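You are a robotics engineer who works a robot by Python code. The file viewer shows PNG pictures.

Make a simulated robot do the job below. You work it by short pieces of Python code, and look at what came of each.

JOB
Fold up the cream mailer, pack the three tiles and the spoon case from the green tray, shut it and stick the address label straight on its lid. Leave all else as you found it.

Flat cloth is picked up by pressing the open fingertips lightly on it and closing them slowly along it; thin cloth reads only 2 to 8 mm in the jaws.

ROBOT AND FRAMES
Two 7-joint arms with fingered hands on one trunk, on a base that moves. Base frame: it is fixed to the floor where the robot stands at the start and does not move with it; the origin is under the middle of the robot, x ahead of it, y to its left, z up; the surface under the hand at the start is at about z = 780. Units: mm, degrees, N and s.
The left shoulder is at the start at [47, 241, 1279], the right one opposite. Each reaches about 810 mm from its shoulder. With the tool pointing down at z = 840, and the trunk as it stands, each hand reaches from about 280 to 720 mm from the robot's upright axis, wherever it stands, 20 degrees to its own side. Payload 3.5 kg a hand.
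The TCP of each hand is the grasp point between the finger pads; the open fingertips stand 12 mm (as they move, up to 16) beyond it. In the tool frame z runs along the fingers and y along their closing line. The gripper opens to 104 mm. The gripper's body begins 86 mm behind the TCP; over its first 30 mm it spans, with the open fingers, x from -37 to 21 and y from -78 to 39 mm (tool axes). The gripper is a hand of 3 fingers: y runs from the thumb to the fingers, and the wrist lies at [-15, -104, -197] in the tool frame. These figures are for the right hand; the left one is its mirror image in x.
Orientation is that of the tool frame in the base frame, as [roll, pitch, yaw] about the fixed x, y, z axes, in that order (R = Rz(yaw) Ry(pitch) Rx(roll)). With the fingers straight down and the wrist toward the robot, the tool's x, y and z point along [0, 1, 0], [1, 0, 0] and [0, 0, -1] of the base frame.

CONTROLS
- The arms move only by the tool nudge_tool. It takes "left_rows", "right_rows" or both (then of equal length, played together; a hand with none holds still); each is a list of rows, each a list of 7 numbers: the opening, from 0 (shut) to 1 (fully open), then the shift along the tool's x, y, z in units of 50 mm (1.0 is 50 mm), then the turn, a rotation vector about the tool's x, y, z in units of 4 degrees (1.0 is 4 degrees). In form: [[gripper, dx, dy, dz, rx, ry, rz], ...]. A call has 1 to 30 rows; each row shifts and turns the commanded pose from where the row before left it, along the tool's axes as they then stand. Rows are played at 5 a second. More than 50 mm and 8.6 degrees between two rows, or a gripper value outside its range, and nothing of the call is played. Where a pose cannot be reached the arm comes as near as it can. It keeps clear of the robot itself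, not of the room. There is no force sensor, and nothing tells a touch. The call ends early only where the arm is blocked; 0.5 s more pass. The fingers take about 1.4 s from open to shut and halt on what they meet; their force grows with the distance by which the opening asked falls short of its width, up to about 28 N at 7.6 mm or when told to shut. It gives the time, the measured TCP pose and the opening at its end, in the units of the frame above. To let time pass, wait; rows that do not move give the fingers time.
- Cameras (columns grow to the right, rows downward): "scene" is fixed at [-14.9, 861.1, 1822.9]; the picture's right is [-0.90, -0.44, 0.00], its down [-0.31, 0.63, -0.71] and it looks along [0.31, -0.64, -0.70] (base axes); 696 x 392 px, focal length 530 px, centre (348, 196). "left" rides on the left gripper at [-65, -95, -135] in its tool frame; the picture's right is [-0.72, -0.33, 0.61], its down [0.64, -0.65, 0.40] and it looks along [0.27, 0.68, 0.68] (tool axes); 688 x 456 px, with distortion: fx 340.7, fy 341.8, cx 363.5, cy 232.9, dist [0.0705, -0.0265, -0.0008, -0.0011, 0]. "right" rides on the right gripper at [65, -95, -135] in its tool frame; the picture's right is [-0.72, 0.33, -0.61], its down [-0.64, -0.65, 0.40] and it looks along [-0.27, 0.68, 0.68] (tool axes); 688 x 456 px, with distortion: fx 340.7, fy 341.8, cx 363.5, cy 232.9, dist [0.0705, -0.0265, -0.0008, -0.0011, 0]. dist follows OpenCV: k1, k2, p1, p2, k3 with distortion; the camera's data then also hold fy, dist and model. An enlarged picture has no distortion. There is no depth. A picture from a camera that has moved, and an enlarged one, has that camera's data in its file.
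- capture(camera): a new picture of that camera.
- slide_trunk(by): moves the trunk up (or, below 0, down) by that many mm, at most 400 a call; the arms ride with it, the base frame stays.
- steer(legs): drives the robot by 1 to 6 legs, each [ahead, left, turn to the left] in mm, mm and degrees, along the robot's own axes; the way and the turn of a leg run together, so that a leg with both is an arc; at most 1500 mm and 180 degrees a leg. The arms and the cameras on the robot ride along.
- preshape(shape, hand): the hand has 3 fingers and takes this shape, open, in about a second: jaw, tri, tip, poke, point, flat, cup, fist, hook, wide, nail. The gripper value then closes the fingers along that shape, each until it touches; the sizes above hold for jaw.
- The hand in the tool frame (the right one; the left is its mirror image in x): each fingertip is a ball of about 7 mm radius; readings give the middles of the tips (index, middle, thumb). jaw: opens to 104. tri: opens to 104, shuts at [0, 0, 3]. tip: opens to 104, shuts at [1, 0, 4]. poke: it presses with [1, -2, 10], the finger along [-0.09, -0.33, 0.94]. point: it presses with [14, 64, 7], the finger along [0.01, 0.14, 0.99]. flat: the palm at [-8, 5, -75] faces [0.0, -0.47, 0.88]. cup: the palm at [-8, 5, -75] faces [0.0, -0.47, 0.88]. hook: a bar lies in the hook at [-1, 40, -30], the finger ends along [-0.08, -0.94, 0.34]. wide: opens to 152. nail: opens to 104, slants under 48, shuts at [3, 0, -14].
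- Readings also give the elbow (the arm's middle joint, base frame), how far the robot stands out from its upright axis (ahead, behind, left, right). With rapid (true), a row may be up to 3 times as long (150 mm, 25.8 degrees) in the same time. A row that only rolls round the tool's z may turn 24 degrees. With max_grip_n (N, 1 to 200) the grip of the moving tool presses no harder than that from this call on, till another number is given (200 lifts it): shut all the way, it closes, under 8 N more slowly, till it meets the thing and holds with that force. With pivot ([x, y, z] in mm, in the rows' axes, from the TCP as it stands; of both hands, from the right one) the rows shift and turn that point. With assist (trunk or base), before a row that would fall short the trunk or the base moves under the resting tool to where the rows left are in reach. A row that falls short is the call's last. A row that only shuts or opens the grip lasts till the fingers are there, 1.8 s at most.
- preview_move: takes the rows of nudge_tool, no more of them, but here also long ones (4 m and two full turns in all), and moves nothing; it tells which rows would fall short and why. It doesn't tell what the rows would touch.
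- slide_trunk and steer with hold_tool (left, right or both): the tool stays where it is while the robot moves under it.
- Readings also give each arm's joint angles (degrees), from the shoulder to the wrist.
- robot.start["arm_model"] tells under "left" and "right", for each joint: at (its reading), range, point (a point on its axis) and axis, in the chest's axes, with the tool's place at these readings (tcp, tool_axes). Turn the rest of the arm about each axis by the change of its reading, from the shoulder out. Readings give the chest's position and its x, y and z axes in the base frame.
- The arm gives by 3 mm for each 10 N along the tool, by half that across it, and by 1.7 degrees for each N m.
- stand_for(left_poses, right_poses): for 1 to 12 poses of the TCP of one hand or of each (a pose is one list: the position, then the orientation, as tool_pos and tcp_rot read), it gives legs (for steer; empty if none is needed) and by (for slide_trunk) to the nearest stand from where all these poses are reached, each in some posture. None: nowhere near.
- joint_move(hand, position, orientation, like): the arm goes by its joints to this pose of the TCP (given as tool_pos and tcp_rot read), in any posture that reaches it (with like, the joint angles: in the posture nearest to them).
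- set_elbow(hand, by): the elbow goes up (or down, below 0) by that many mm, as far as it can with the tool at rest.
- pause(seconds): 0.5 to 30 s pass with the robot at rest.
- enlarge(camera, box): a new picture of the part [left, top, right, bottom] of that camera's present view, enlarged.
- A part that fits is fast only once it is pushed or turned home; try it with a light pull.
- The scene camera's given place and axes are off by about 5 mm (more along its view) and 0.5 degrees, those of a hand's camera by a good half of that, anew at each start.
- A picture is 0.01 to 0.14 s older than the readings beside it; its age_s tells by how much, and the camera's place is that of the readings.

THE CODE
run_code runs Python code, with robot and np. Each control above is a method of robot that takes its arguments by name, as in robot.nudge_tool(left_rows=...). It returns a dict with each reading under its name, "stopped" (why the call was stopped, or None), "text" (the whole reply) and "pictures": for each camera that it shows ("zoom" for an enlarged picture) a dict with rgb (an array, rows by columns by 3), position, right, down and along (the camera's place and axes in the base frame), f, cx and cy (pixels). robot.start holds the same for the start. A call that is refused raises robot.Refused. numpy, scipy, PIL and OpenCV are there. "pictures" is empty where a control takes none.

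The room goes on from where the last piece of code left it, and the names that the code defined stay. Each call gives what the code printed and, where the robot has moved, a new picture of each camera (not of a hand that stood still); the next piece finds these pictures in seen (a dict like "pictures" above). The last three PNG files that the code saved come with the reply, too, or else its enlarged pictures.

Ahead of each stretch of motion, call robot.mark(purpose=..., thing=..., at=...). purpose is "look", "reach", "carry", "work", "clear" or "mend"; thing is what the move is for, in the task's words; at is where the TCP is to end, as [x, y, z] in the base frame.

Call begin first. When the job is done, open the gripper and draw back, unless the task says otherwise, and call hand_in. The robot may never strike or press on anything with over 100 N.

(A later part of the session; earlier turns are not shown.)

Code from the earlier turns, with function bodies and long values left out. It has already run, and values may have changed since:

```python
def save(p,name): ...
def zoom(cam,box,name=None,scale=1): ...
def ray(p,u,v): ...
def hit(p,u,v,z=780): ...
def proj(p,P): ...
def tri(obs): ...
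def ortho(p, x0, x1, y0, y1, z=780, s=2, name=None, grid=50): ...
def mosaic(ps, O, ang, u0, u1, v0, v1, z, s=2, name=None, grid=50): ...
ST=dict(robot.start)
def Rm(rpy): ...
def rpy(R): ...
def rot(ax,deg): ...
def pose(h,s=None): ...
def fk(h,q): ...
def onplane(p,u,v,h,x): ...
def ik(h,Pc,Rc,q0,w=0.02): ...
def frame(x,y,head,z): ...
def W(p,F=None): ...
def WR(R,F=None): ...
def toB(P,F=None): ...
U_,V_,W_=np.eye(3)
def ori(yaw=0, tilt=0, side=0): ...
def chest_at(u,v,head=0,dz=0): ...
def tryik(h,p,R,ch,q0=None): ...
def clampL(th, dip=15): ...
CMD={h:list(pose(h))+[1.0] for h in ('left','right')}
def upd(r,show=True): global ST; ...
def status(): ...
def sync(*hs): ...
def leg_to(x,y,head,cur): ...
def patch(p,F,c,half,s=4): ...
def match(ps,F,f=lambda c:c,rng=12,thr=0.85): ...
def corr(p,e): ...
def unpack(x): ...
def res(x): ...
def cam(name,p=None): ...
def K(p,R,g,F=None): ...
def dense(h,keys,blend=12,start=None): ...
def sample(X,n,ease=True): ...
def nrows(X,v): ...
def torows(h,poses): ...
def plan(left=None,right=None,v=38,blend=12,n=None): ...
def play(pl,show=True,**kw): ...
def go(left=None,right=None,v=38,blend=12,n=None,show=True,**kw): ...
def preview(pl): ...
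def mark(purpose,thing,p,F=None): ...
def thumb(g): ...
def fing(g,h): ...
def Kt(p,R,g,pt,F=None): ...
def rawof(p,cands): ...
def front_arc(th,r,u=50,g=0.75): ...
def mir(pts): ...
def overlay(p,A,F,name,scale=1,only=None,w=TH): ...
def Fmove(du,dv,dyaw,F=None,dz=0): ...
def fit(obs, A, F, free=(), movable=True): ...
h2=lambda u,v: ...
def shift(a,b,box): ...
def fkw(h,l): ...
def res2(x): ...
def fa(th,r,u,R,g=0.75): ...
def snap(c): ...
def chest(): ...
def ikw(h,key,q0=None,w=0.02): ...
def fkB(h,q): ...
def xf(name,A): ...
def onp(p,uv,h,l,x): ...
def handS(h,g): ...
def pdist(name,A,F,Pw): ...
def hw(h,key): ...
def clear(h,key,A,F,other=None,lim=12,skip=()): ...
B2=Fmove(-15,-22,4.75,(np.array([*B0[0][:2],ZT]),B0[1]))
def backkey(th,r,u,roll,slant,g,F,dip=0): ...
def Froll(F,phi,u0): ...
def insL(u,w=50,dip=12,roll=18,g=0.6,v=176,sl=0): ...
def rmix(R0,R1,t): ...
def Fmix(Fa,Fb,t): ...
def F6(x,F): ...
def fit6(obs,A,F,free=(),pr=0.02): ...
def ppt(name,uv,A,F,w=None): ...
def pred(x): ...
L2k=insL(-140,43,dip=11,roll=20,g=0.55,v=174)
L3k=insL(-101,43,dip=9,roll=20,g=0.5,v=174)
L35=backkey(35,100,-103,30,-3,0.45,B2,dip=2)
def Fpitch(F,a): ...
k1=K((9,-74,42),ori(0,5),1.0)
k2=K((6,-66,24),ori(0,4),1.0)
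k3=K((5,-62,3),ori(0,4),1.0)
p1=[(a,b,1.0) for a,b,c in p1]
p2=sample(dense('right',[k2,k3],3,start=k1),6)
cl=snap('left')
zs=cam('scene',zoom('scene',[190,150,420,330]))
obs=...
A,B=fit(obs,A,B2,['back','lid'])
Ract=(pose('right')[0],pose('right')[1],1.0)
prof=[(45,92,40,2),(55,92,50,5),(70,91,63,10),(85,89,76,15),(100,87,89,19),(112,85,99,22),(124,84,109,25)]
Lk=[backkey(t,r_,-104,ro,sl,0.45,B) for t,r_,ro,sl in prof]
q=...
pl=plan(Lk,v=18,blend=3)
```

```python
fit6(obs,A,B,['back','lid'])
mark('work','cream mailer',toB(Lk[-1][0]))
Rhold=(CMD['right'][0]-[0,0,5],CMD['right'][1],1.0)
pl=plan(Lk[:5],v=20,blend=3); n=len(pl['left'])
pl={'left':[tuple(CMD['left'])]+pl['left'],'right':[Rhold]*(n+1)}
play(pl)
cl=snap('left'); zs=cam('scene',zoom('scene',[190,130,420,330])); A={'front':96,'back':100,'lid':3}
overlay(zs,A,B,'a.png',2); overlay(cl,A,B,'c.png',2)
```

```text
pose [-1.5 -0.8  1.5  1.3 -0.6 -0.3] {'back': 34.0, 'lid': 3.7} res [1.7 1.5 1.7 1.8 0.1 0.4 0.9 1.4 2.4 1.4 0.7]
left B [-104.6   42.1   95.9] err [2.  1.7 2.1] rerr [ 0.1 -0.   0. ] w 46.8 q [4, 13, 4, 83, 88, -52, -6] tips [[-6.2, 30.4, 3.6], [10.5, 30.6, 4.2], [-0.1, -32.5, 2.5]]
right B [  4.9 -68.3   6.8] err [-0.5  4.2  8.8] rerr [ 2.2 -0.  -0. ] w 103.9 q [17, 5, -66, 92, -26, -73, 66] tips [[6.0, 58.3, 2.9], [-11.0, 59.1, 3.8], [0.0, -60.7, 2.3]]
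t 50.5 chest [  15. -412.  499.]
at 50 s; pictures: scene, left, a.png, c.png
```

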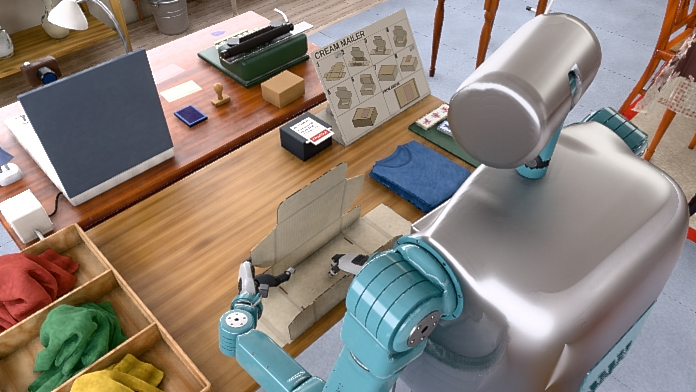

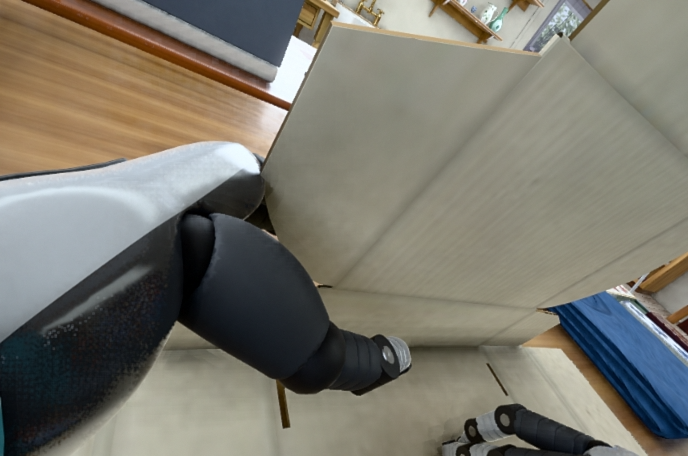

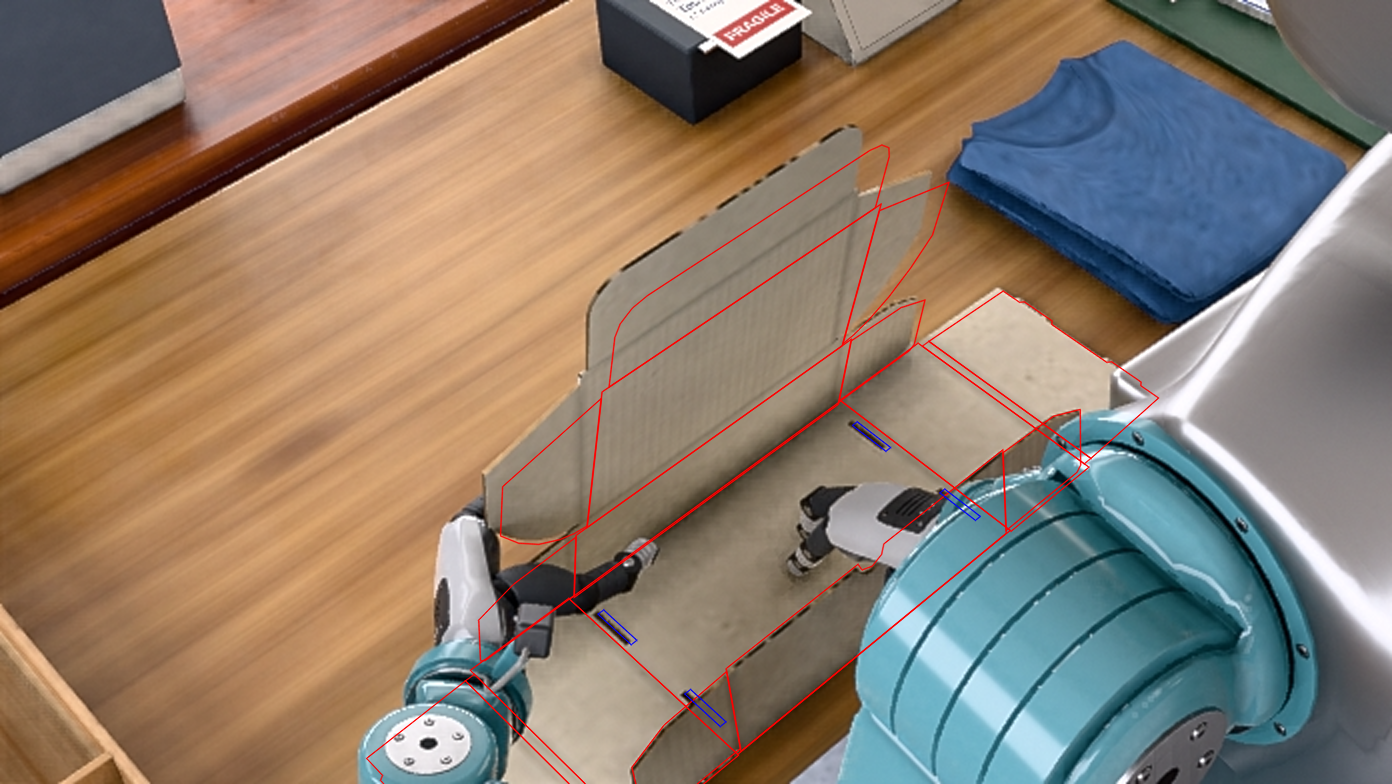

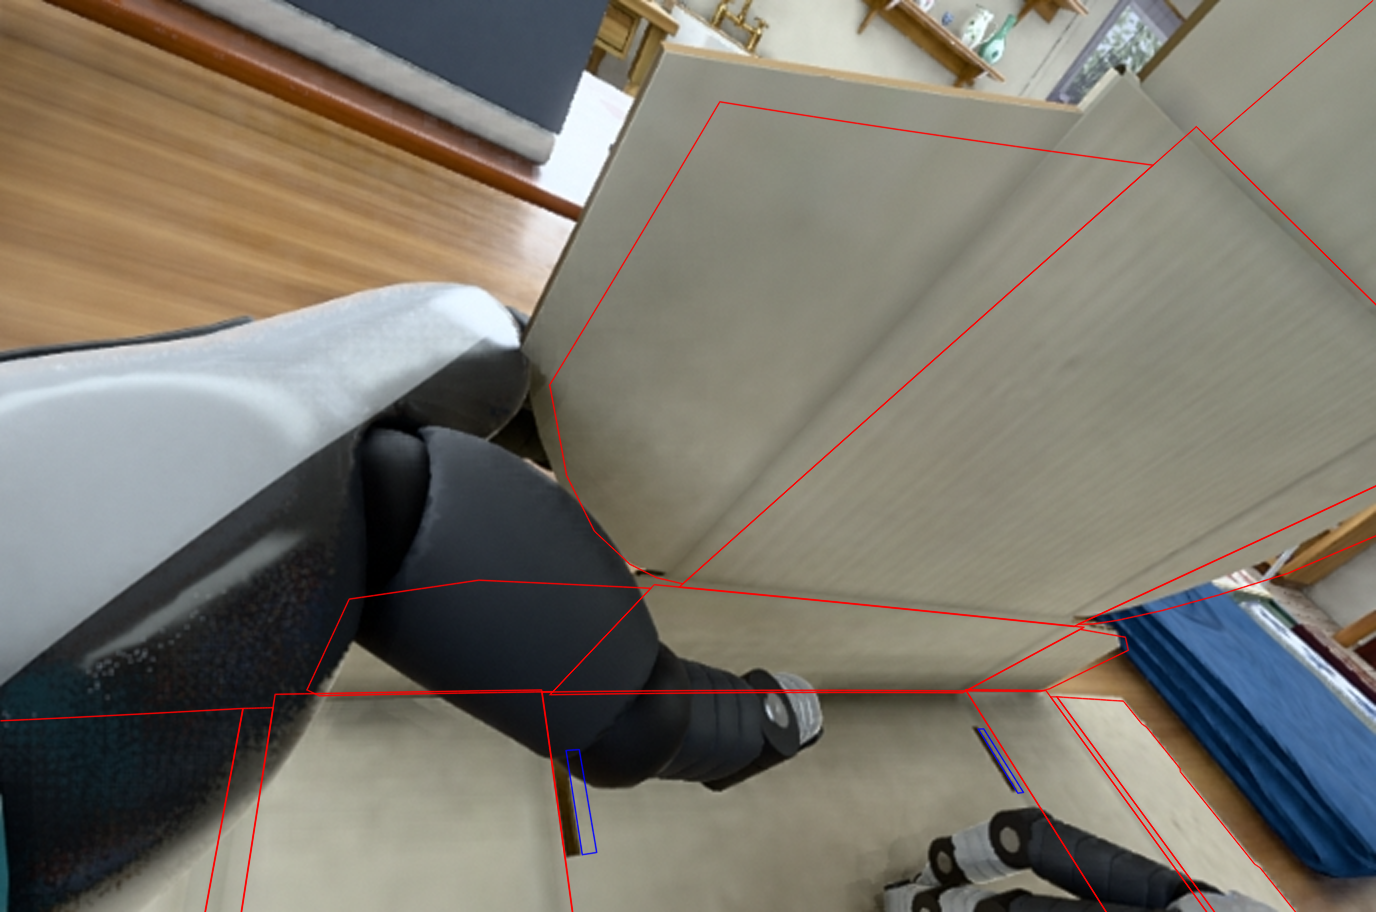

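```python
B=Fmove(-1,0.5,0,B)
prof2=[(112,85,99,22),(121,84,106,24),(128,83,110,25)]
go(left=[backkey(t,r_,-106,ro,sl,0.45,B) for t,r_,ro,sl in prof2],v=18,blend=3)
cl=snap('left'); overlay(cl,dict(A,back=125,lid=2),B,'a.png',2)
mark('clear','cream mailer',(-150,75,75))
go(left=[backkey(t,r_,u_,ro,25,0.45,B) for t,r_,u_,ro in [(112,84,-106,102),(97,84,-108,94),(82,80,-120,88)]],v=20,blend=3)
cl=snap('left'); zs=cam('scene',zoom('scene',[190,130,420,330])); A={'front':96,'back':90,'lid':0}
overlay(zs,A,B,'b.png',2); overlay(cl,A,B,'c.png',2)
```

```text
left B [-107.7    2.7   68.9] err [ 0.6 -0.4  2.2] rerr [ 0. -0.  0.] w 47.1 q [-4, 11, 4, 81, 108, -47, -47] tips [[-6.2, 30.4, 3.6], [10.7, 30.8, 4.6], [-0.1, -32.5, 2.5]]
right B [  6.2 -68.2   6.8] err [-0.2  4.7  8.8] rerr [ 2.2 -0.  -0.1] w 103.2 q [17, 5, -66, 92, -26, -73, 66] tips [[6.0, 58.3, 2.9], [-9.9, 59.0, 3.4], [0.0, -60.7, 2.3]]
t 52.8 chest [  16. -412.  499.]
left B [-121.1   67.    85.3] err [1.2 0.2 0.1] rerr [ 0.1 -0.1 -0.2] w 47.1 q [10, 25, -10, 78, 94, -42, -4] tips [[-6.2, 30.4, 3.6], [10.7, 30.8, 4.6], [-0.1, -32.5, 2.5]]
right B [  6.  -68.3   6.7] err [-0.3  4.6  8.7] rerr [ 2.2 -0.  -0. ] w 103.2 q [17, 5, -66, 92, -26, -73, 66] tips [[6.0, 58.3, 2.9], [-9.9, 59.0, 3.4], [0.0, -60.7, 2.3]]
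t 54.8 chest [  16. -412.  499.]
at 55 s; pictures: scene, left, a.png, b.png, c.png
```

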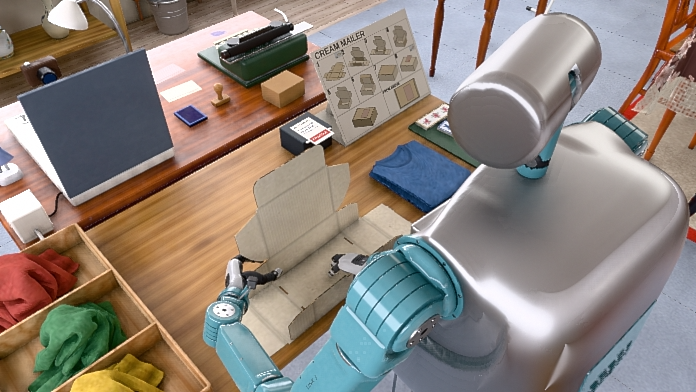

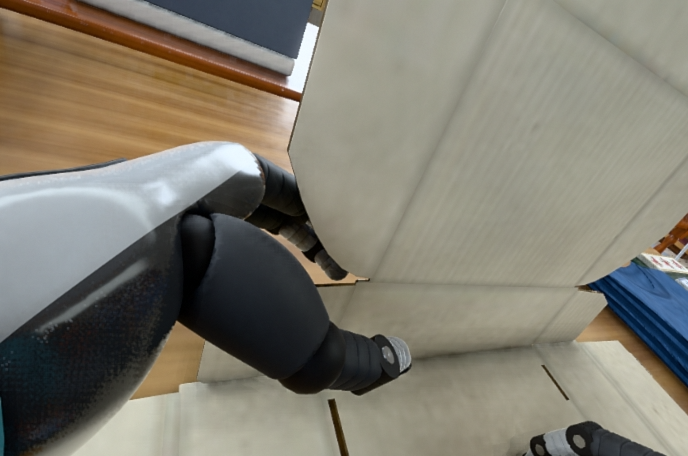

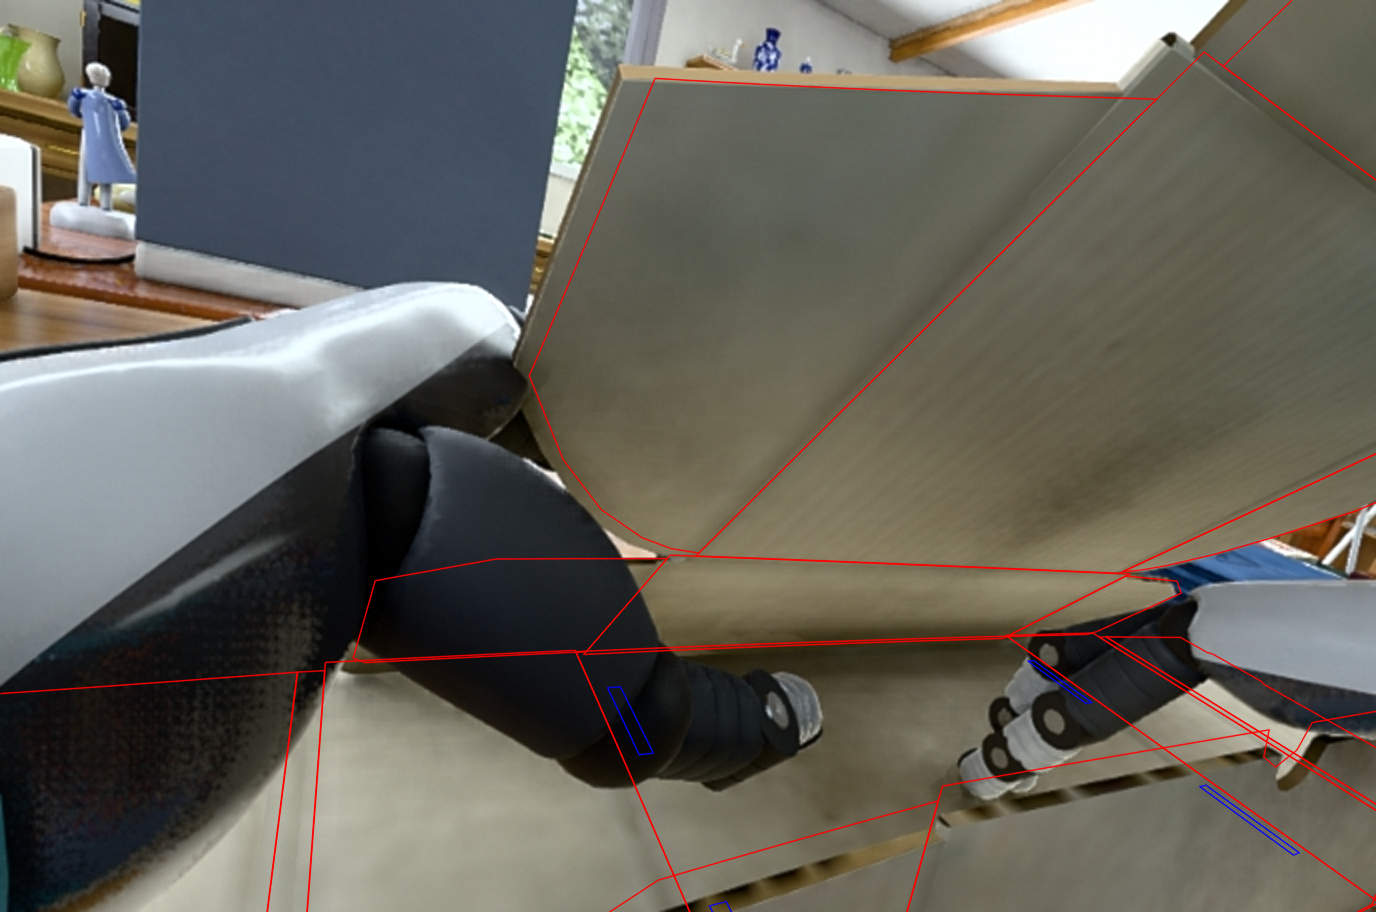

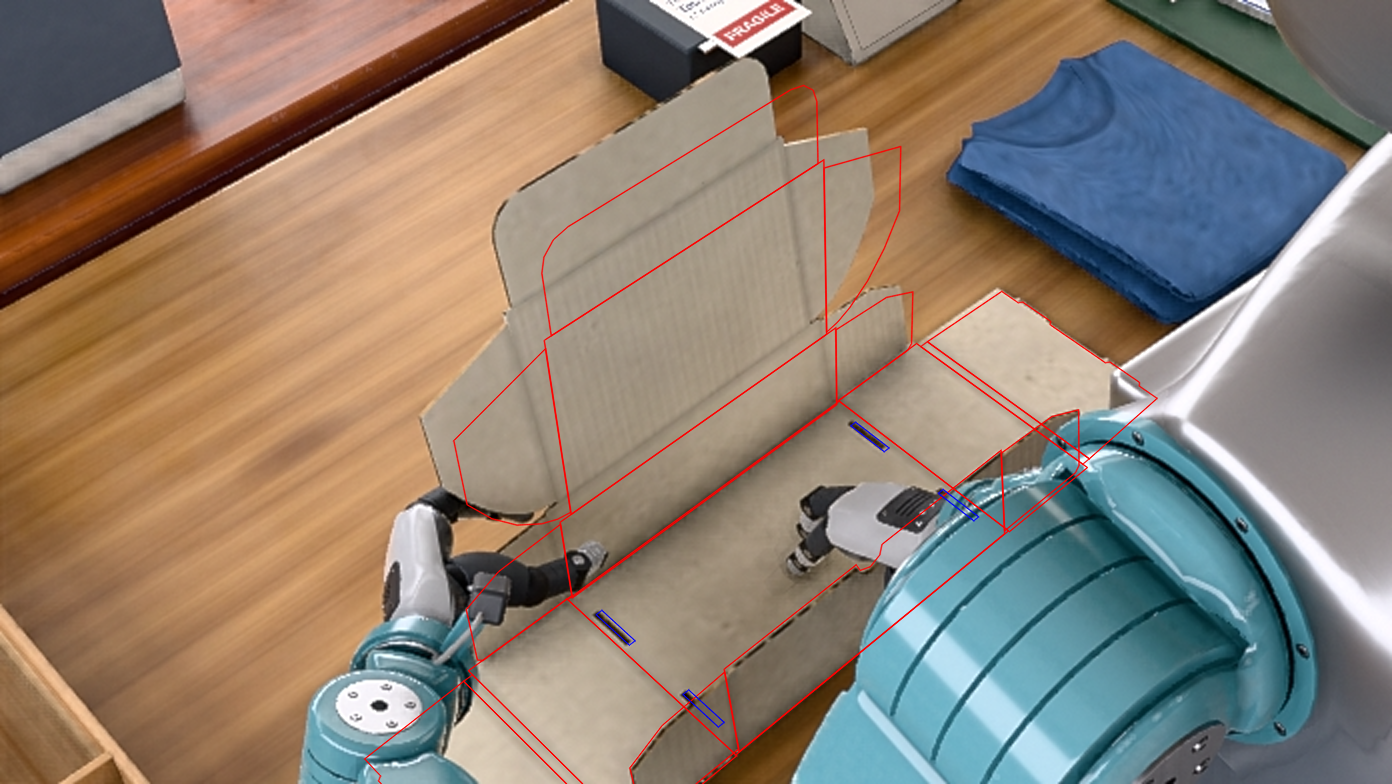

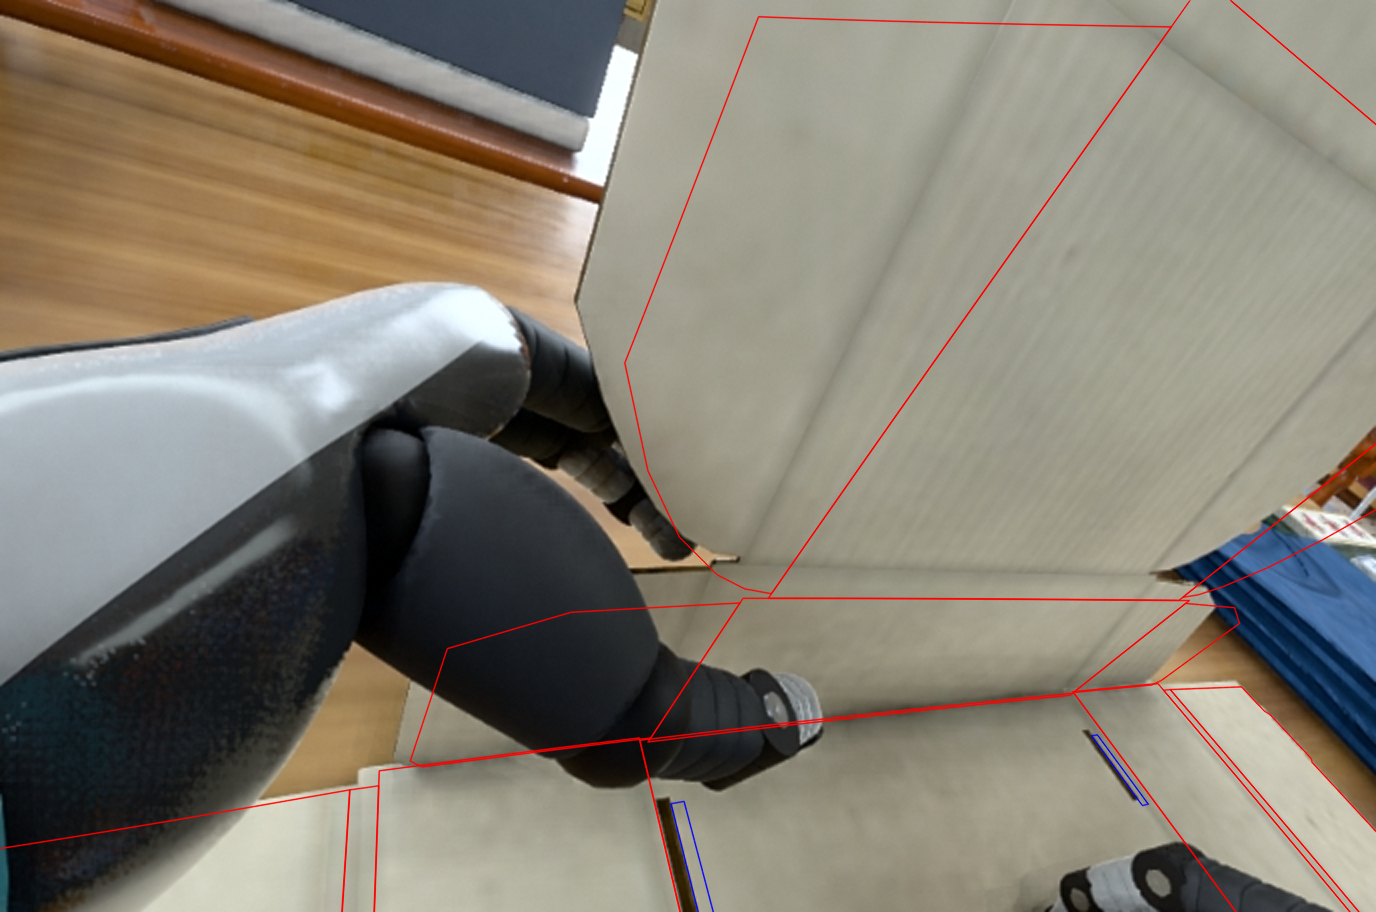

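```python
obs=[(zs,'base',(-108.6,56),h2(598,613)),(zs,'base',(108.6,56),h2(850,422)),(zs,'inR',(269.4,70.7),h2(1001,289)),(zs,'flapL',(-169.8,270.8),h2(423,418)),(zs,'flapR',(169.8,270.8),h2(867,130)),(zs,'lid',(-104.6,300.4),h2(508,314)),(zs,'ebR',(184,133.4),h2(901,287)),
(cl,'base',(-108.6,56),h2(662,799)),(cl,'base',(108.6,56),h2(1087,730)),(cl,'flapL',(-169.8,216.6),h2(578,300)),(cl,'lid',(-104.6,152),h2(739,559)),(cl,'lid',(104.6,152),h2(1151,574)),(cl,'inR',(269.4,70.7),h2(1238,681)),(cl,'sideL',(-190.6,77.5),h2(359,768))]
A,B=fit(obs,A,B,['back','lid'])
print(clear('left',(*pose('left'),0.45),A,B))
cr=snap('right'); overlay(cr,dict(A,front=91),B,'a.png',2,only=['base','front','efL','efR'],w=0)
```

```text
shift [-2.4  1.4  0.1] {'back': np.float64(80.6), 'lid': np.float64(3.1)} res mm [2.7 1.5 3.2 1.3 0.2 1.6 2.  2.1 1.3 2.  1.6 0.2 2.4 3. ]
ftip-flapL:-4 ftip-ebL:-2 fing-flapL:-1 ftip-back:1 ftip-lid:1 fing-ebL:5 fing-lid:8 fing-back:10 palm-flapL:11
at 55 s; pictures: a.png
```

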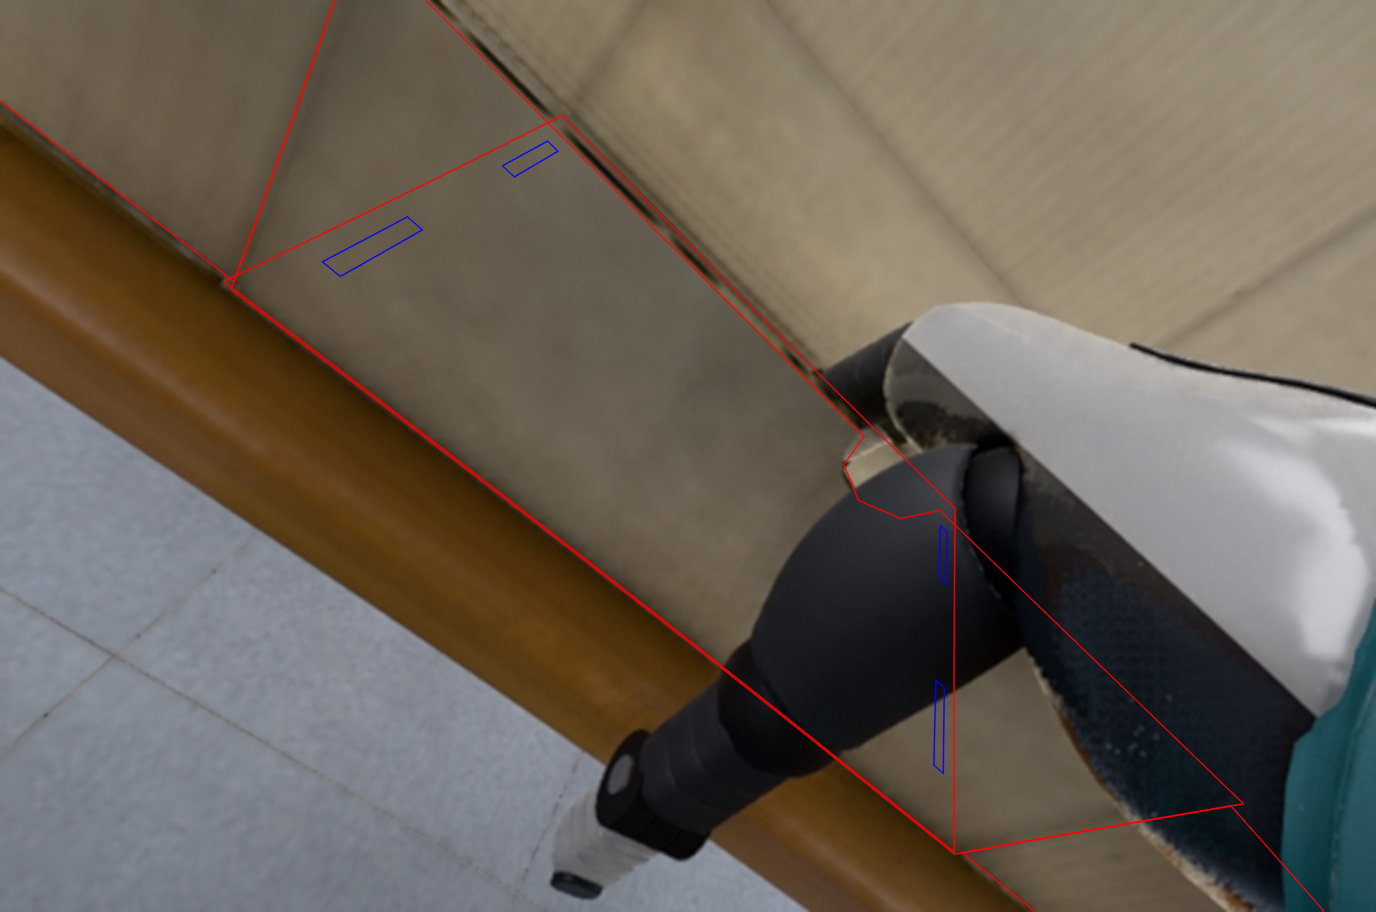

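```python
go(left=[backkey(68,86,-112,78,20,0.45,B)],v=20,blend=3,show=False)
cl=snap('left'); zs=cam('scene',zoom('scene',[190,130,420,330]))
overlay(zs,dict(A,back=76),B,'b.png',2); overlay(cl,dict(A,back=76),B,'c.png',2)
```

```text
at 56 s; pictures: scene, left, b.png, c.png
```

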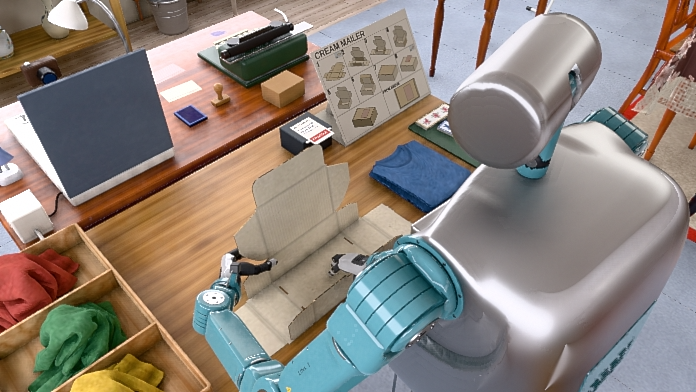

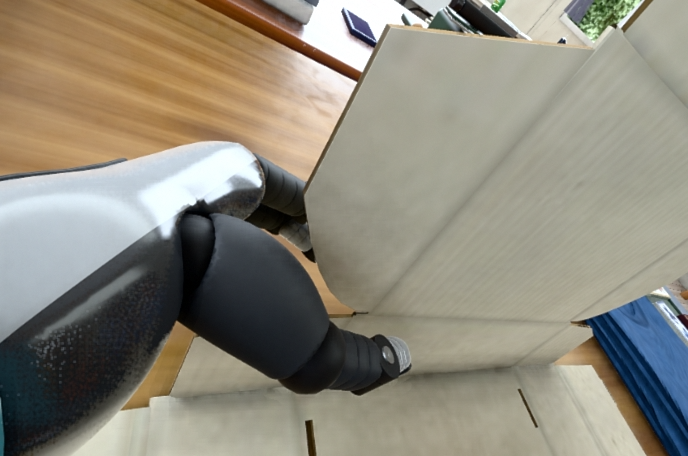

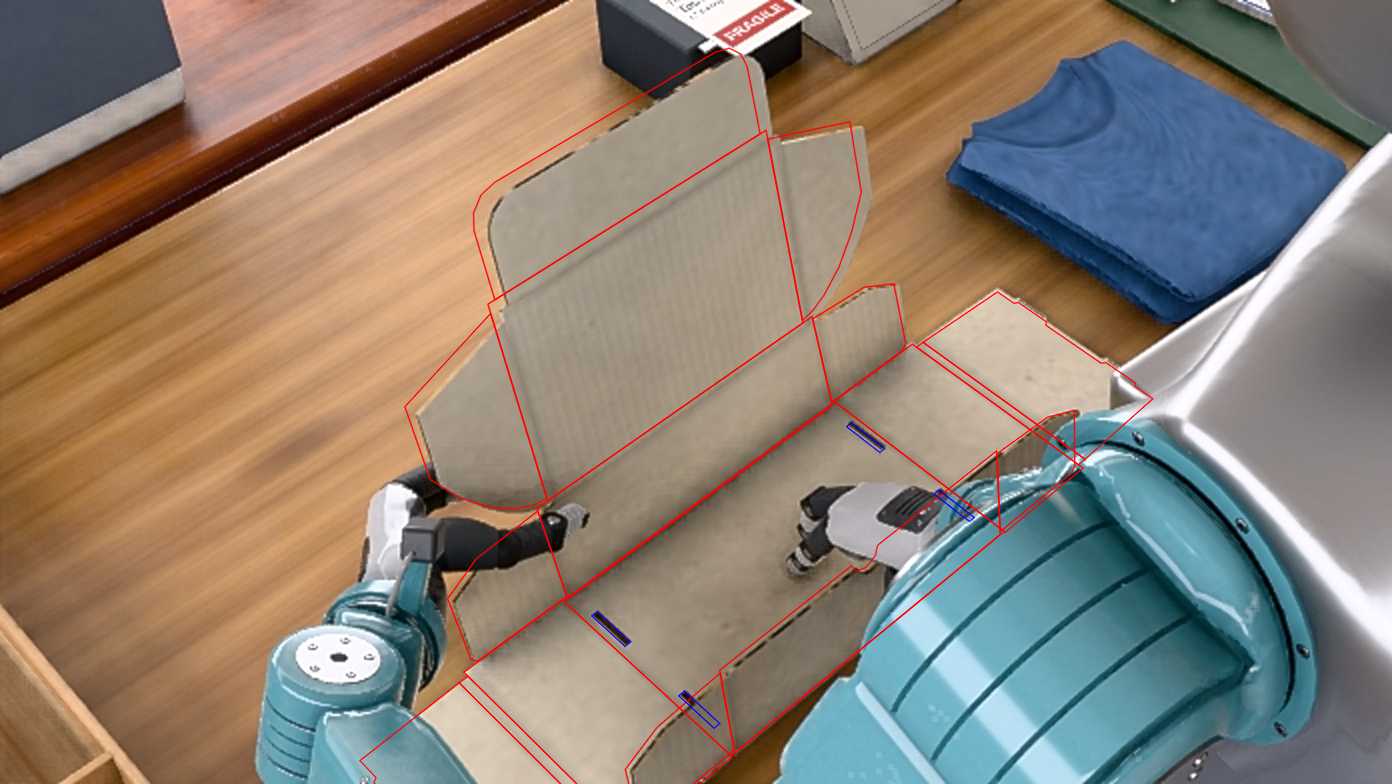

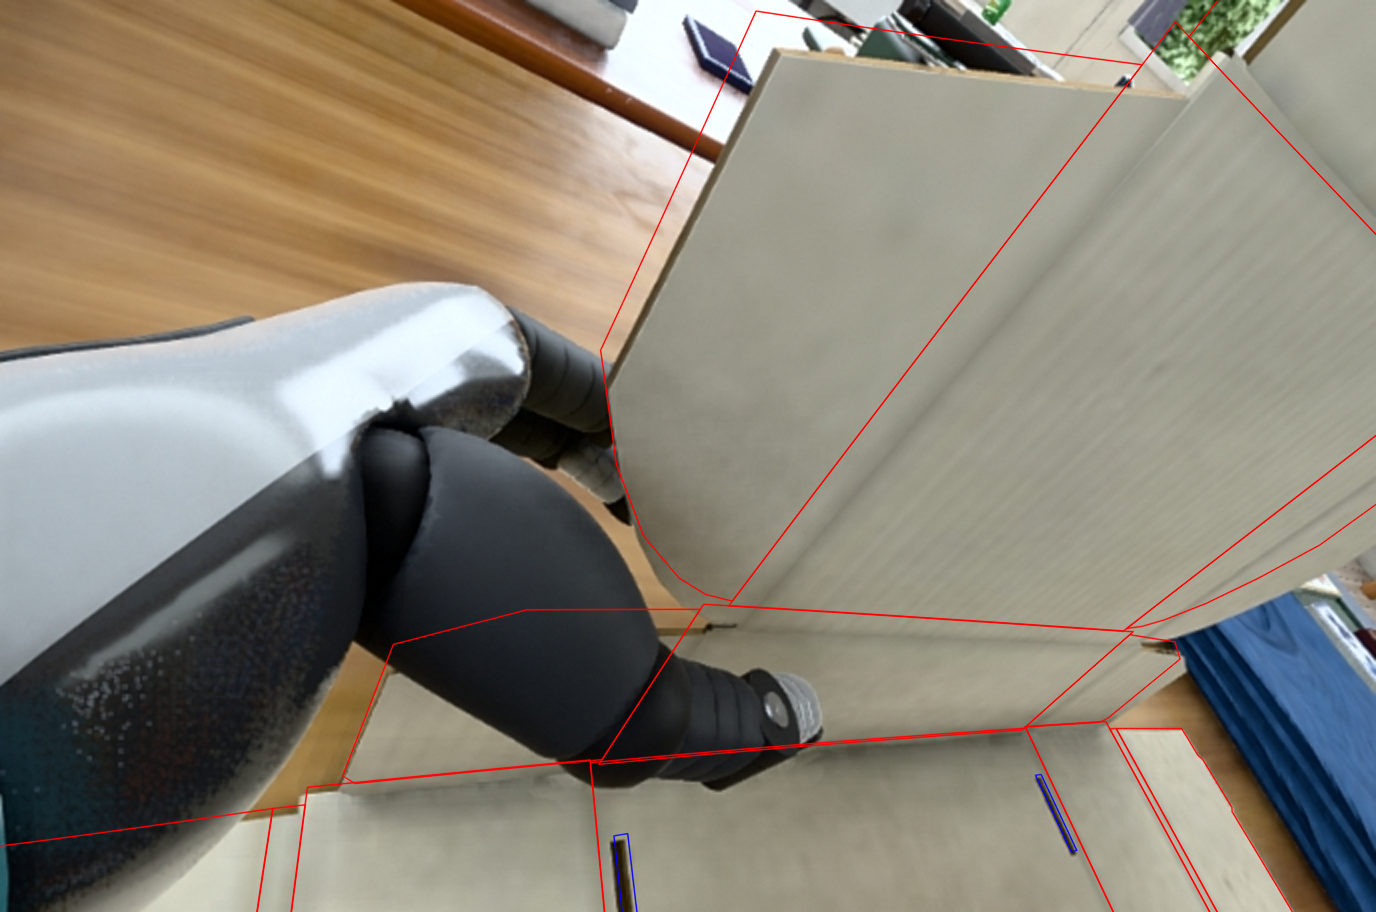

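```python
Ract=(pose('right')[0],pose('right')[1],1.0); q=ST['left_joint angles']
prof3=[(80,87,-107,82,21),(95,86,-106,92,23),(110,85,-106,101,25),(125,84,-107,109,27),(139,83,-109,115,29)]
for t,r_,u_,ro,sl in prof3:
    k=backkey(t,r_,u_,ro,sl,0.45,B); A_={'front':92,'back':t-2,'lid':3}; q,e,a=ikw('left',k,q)
    print(t,q.round(),clear('left',k,A_,B,Ract,lim=12),'| R',clear('right',Ract,A_,B,lim=25,skip=('base','front')))
```

```text
80 [ 13.  25. -12.  77.  93. -44.   5.] fing-flapL:-4 ftip-flapL:-3 ftip-lid:-3 ftip-back:0 ftip-ebL:2 fing-lid:3 palm-flapL:4 fing-back:7 fing-ebL:8 | R ftip-TABLE:3 ttip-TABLE:9 thumb-TABLE:10 fing-TABLE:12
95 [  6.  22.  -8.  82.  96. -41.  -9.] fing-flapL:-3 ftip-flapL:-3 ftip-lid:-2 ftip-back:-1 ftip-ebL:1 palm-flapL:1 fing-lid:3 fing-back:6 fing-ebL:7 | R ftip-TABLE:3 ttip-TABLE:9 thumb-TABLE:10 fing-TABLE:12
110 [  0.  18.  -3.  84. 101. -41. -26.] ftip-flapL:-4 ftip-back:-3 ftip-lid:-1 fing-flapL:0 ftip-ebL:0 palm-flapL:1 fing-lid:4 fing-back:5 fing-ebL:5 | R ftip-TABLE:3 ttip-TABLE:9 thumb-TABLE:10 fing-TABLE:12
125 [ -4.  13.   2.  83. 106. -45. -43.] ftip-flapL:-5 ftip-back:-4 ftip-ebL:-1 ftip-lid:-1 palm-flapL:0 fing-flapL:3 fing-back:4 fing-ebL:4 fing-lid:5 | R ftip-TABLE:3 ttip-TABLE:9 thumb-TABLE:10 fing-TABLE:12
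139 [ -6.   9.   6.  80. 110. -48. -57.] ftip-back:-5 ftip-flapL:-5 ftip-ebL:-3 ftip-lid:0 fing-ebL:3 fing-flapL:3 fing-back:4 palm-flapL:4 fing-lid:7 thumb-efL:10 thumb-flapL:12 | R wrist-tuck:-4 flange-tuck:2 ftip-TABLE:3 palm-lid:4 fing-lid:7 ttip-TABLE:9 thumb-TABLE:10 fing-TABLE:12 flange-lid:14 palm-tuck:23 fing-back:24
at 56 s; pictures: none, as the robot has not moved
```

```python
mark('work','cream mailer',toB(backkey(138,84,-109,115,28,0.45,B)[0]))
prof3=[(80,86,-109,82,21),(95,85,-109,92,23),(110,85,-109,101,25),(125,84,-109,109,27),(138,84,-109,115,28)]
pl=plan([backkey(*[p[i] for i in (0,1,2,3,4)],0.45,B) for p in prof3],v=22,blend=3); pl['left']+= [pl['left'][-1]]*5
play(pl)
zs1=cam('scene',zoom('scene',[190,130,420,330])); cl1=snap('left')
mark('clear','cream mailer',(-150,75,75))
go(left=[backkey(t,r_,u_,ro,25,0.45,B) for t,r_,u_,ro in [(120,84,-109,106),(100,84,-110,95),(79,84,-122,86)]],v=22,blend=3)
cl=snap('left'); zs=cam('scene',zoom('scene',[190,130,420,330])); A={'front':92,'back':90,'lid':1}
overlay(zs1,dict(A,back=134),B,'a.png',2); overlay(zs,A,B,'b.png',2); overlay(cl,A,B,'c.png',2)
```

```text
left B [-111.5   -7.5   59. ] err [-0.4  1.2  2.8] rerr [0.1 0.1 0.4] w 47.2 q [-6, 12, 3, 80, 114, -46, -58] tips [[-6.7, 31.0, 4.2], [10.7, 30.8, 4.6], [-0.1, -32.5, 2.5]]
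right B [  8.1 -69.9   7.2] err [-0.6  4.4  9.2] rerr [ 2.3 -0.  -0.1] w 104.1 q [17, 5, -66, 92, -26, -73, 66] tips [[6.0, 58.3, 2.9], [-11.0, 58.9, 3.5], [0.0, -60.7, 2.3]]
t 59.5 chest [  18. -414.  500.]
left B [-123.4   72.6   88.4] err [ 0.9  0.8 -0.6] rerr [-0.2 -0.1  0.1] w 47.2 q [13, 30, -17, 78, 99, -38, 0] tips [[-6.7, 31.0, 4.2], [10.7, 30.8, 4.6], [-0.1, -32.5, 2.5]]
right B [  8.4 -69.8   7.2] err [-0.3  4.5  9.2] rerr [ 2.3 -0.  -0.1] w 104.1 q [17, 5, -66, 92, -26, -73, 66] tips [[6.0, 58.3, 2.9], [-11.0, 58.9, 3.5], [0.0, -60.7, 2.3]]
t 62.3 chest [  18. -414.  499.]
at 62 s; pictures: scene, left, a.png, b.png, c.png
```

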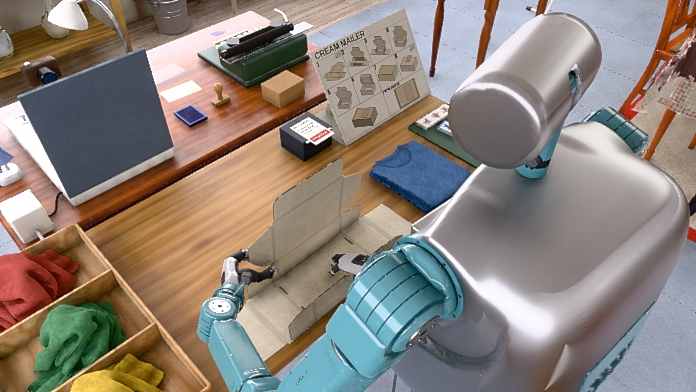

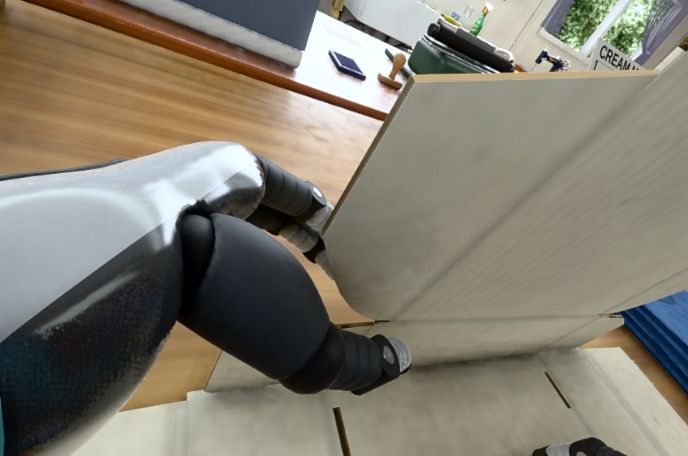

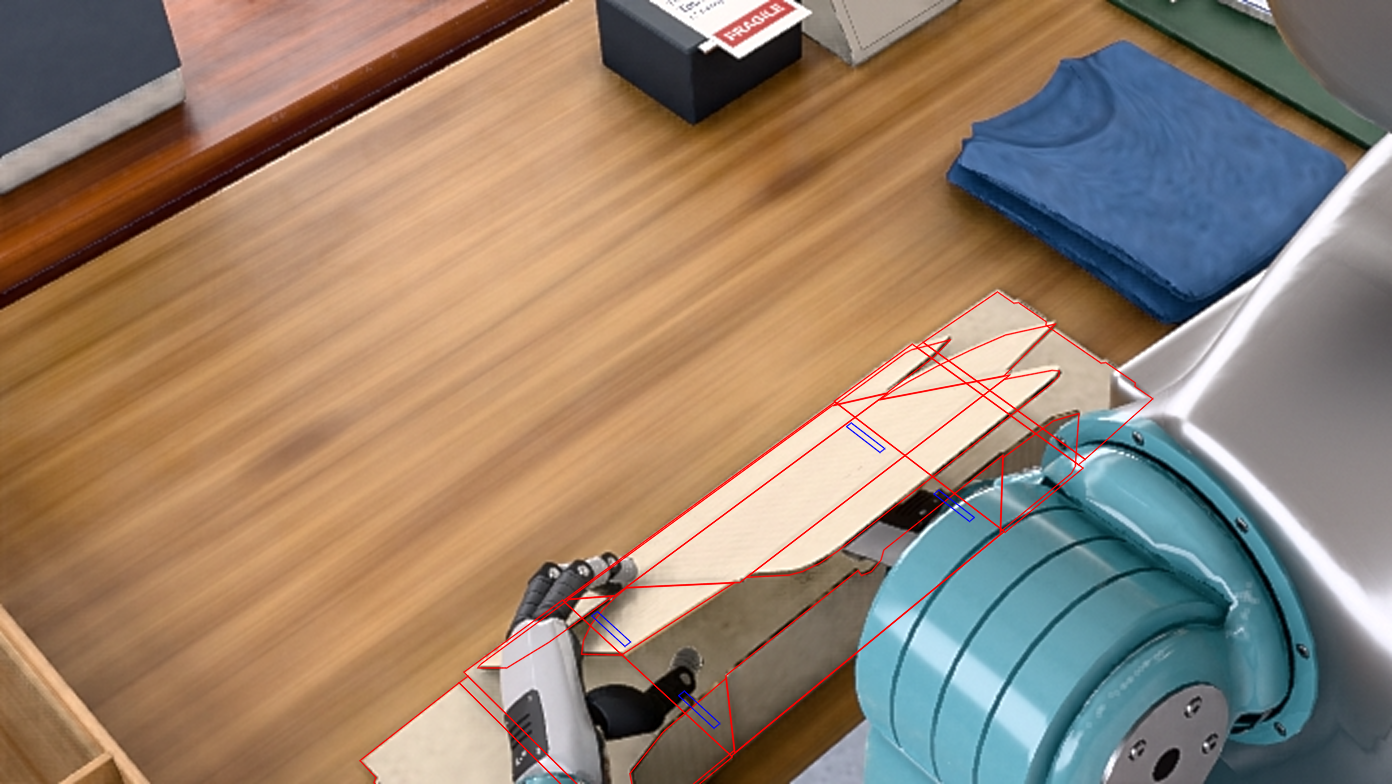

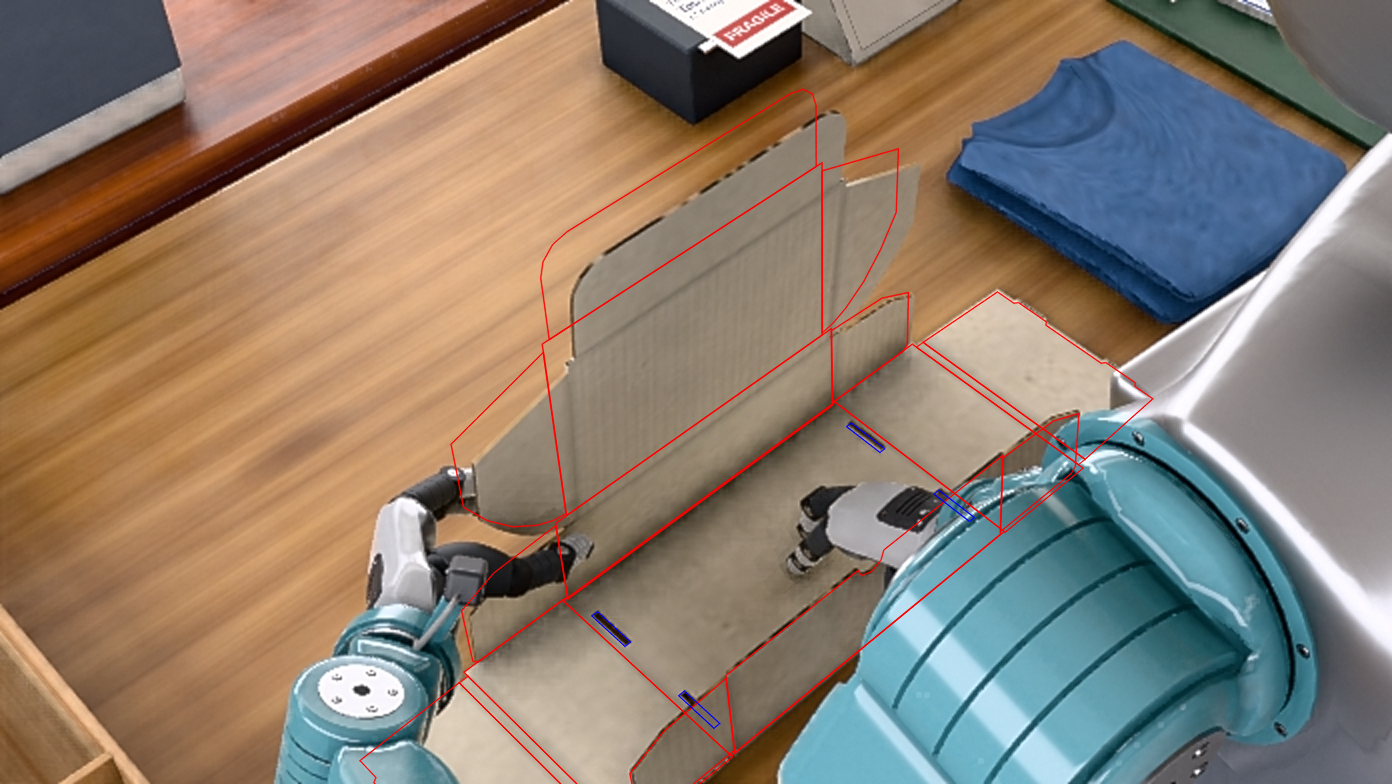

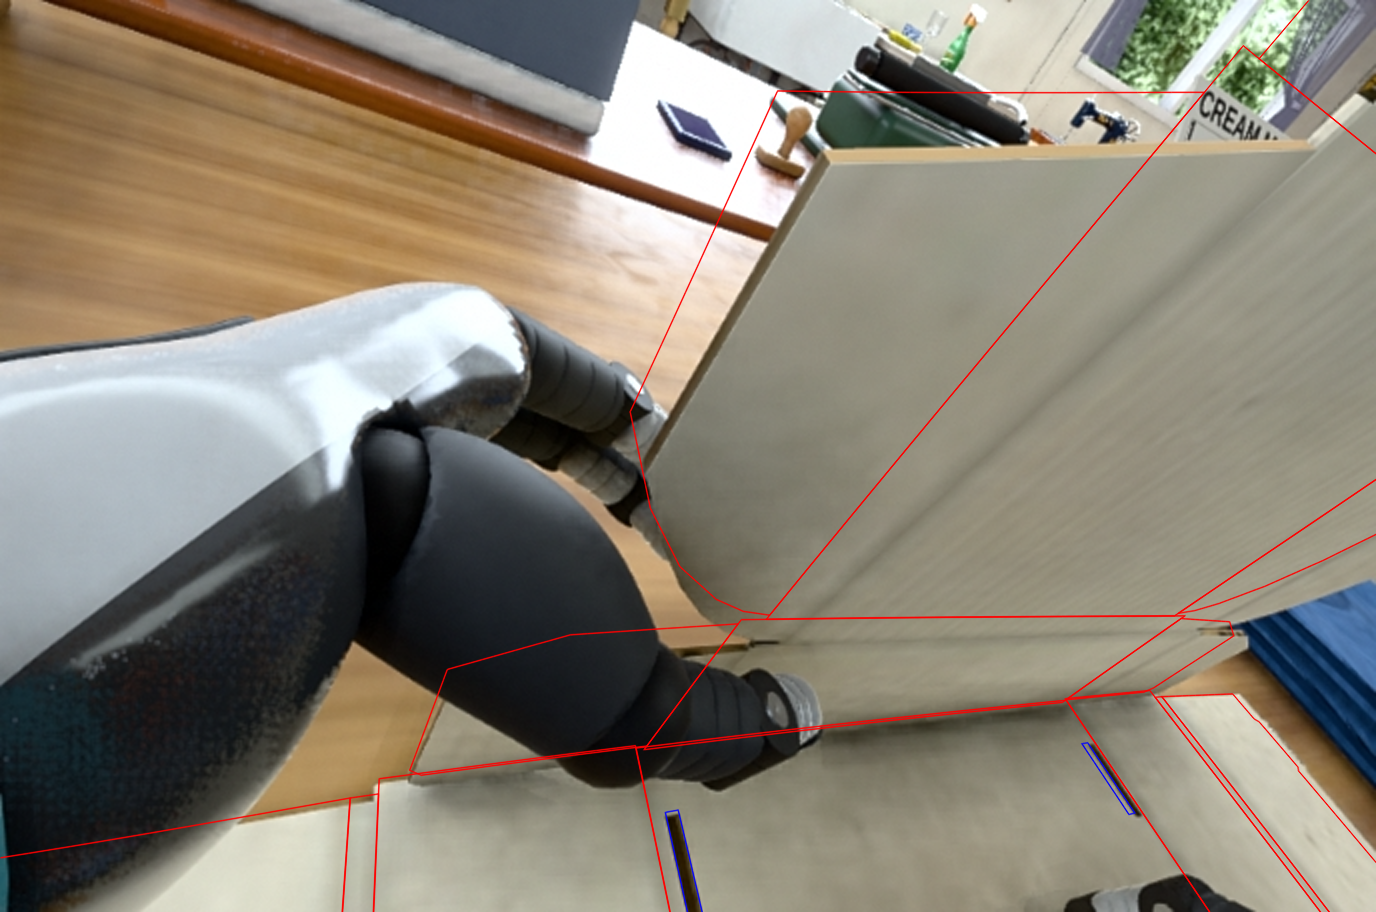

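```python
B=Fmove(0.8,-1.2,0,B); A={'front':92,'back':94,'lid':3}
def shake(h,slant=25,yaw=0):
    R=rot(W_,yaw)@rot(U_,90)@rot(W_,-slant)@clampL(0,0)
    if h=='right': M=np.diag([-1,1,1.]); R=M@R@M
    return R
def earkey(h,back,al,s=50,w=40,g=0.4,slant=25,yaw=0,F=None,off=9.3):
    a=np.radians(al); sv=1 if back else -1
    u=-112.9-s*np.cos(a)-off*np.sin(a); v=sv*((75 if back else 76.5)-s*np.sin(a)+off*np.cos(a))
    if h=='right': u=-u
    return Kt((u,v,w),shake(h,slant,yaw),g,fing(g,h) if back else thumb(g),F)
Ract=(pose('right')[0],pose('right')[1],1.0); q=ST['left_joint angles']
for back in (1,0):
  for al in (-8,20,50,80,105,127):
    k=earkey('left',back,al); A_=dict(A,**({'ebL':max(al,0)} if back else {'ebL':max(88,min(al,127)),'efL':max(al,0)})); q,e,a=ikw('left',k,q)
    print(back,al,q.round(),toB(k[0]).round(),clear('left',k,A_,B,Ract,lim=12))
```

```text
1 -8 [ 12.  25.  -8.  64. 108. -47. -24.] [-163.   63.   44.] ftip-ebL:7
1 20 [  7.  26.  -7.  70. 108. -45. -23.] [-165.   39.   44.] ftip-ebL:0 fing-ebL:6
1 50 [  2.  26.  -7.  76. 107. -43. -21.] [-154.   15.   44.] ftip-ebL:-2 fing-ebL:5
1 80 [ -1.  25.  -9.  81. 105. -39. -19.] [-133.   -0.   44.] ftip-ebL:-4 fing-ebL:3
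1 105 [ -2.  24. -11.  83. 103. -36. -17.] [-111.   -4.   44.] ftip-ebL:-4 fing-ebL:0
1 127 [ -0.  23. -13.  83. 100. -34. -15.] [-93.   2.  44.] ftip-ebL:-4 fing-ebL:-2
0 -8 [-14.  26.  -1.  89. 109. -42. -25.] [-163.  -64.   41.] ttip-efL:8 thumb-efL:11
0 20 [-10.  27.  -2.  85. 109. -43. -24.] [-165.  -40.   41.] ttip-efL:1 thumb-efL:6
0 50 [ -5.  26.  -5.  81. 107. -42. -22.] [-154.  -16.   41.] ttip-efL:0 thumb-efL:9
0 80 [ -1.  24.  -8.  80. 104. -40. -20.] [-133.   -1.   41.] ttip-efL:-1 ftip-ebL:3 fing-ebL:9 thumb-efL:9
0 105 [ -0.  23. -10.  81. 102. -38. -18.] [-111.    3.   41.] ftip-ebL:-6 ttip-efL:-2 fing-ebL:-1 thumb-efL:6
0 127 [ -1.  22. -12.  83. 100. -35. -16.] [-93.  -3.  41.] ttip-efL:-2 ftip-ebL:-1 fing-ebL:0 thumb-efL:3
at 62 s; pictures: none, as the robot has not moved
```

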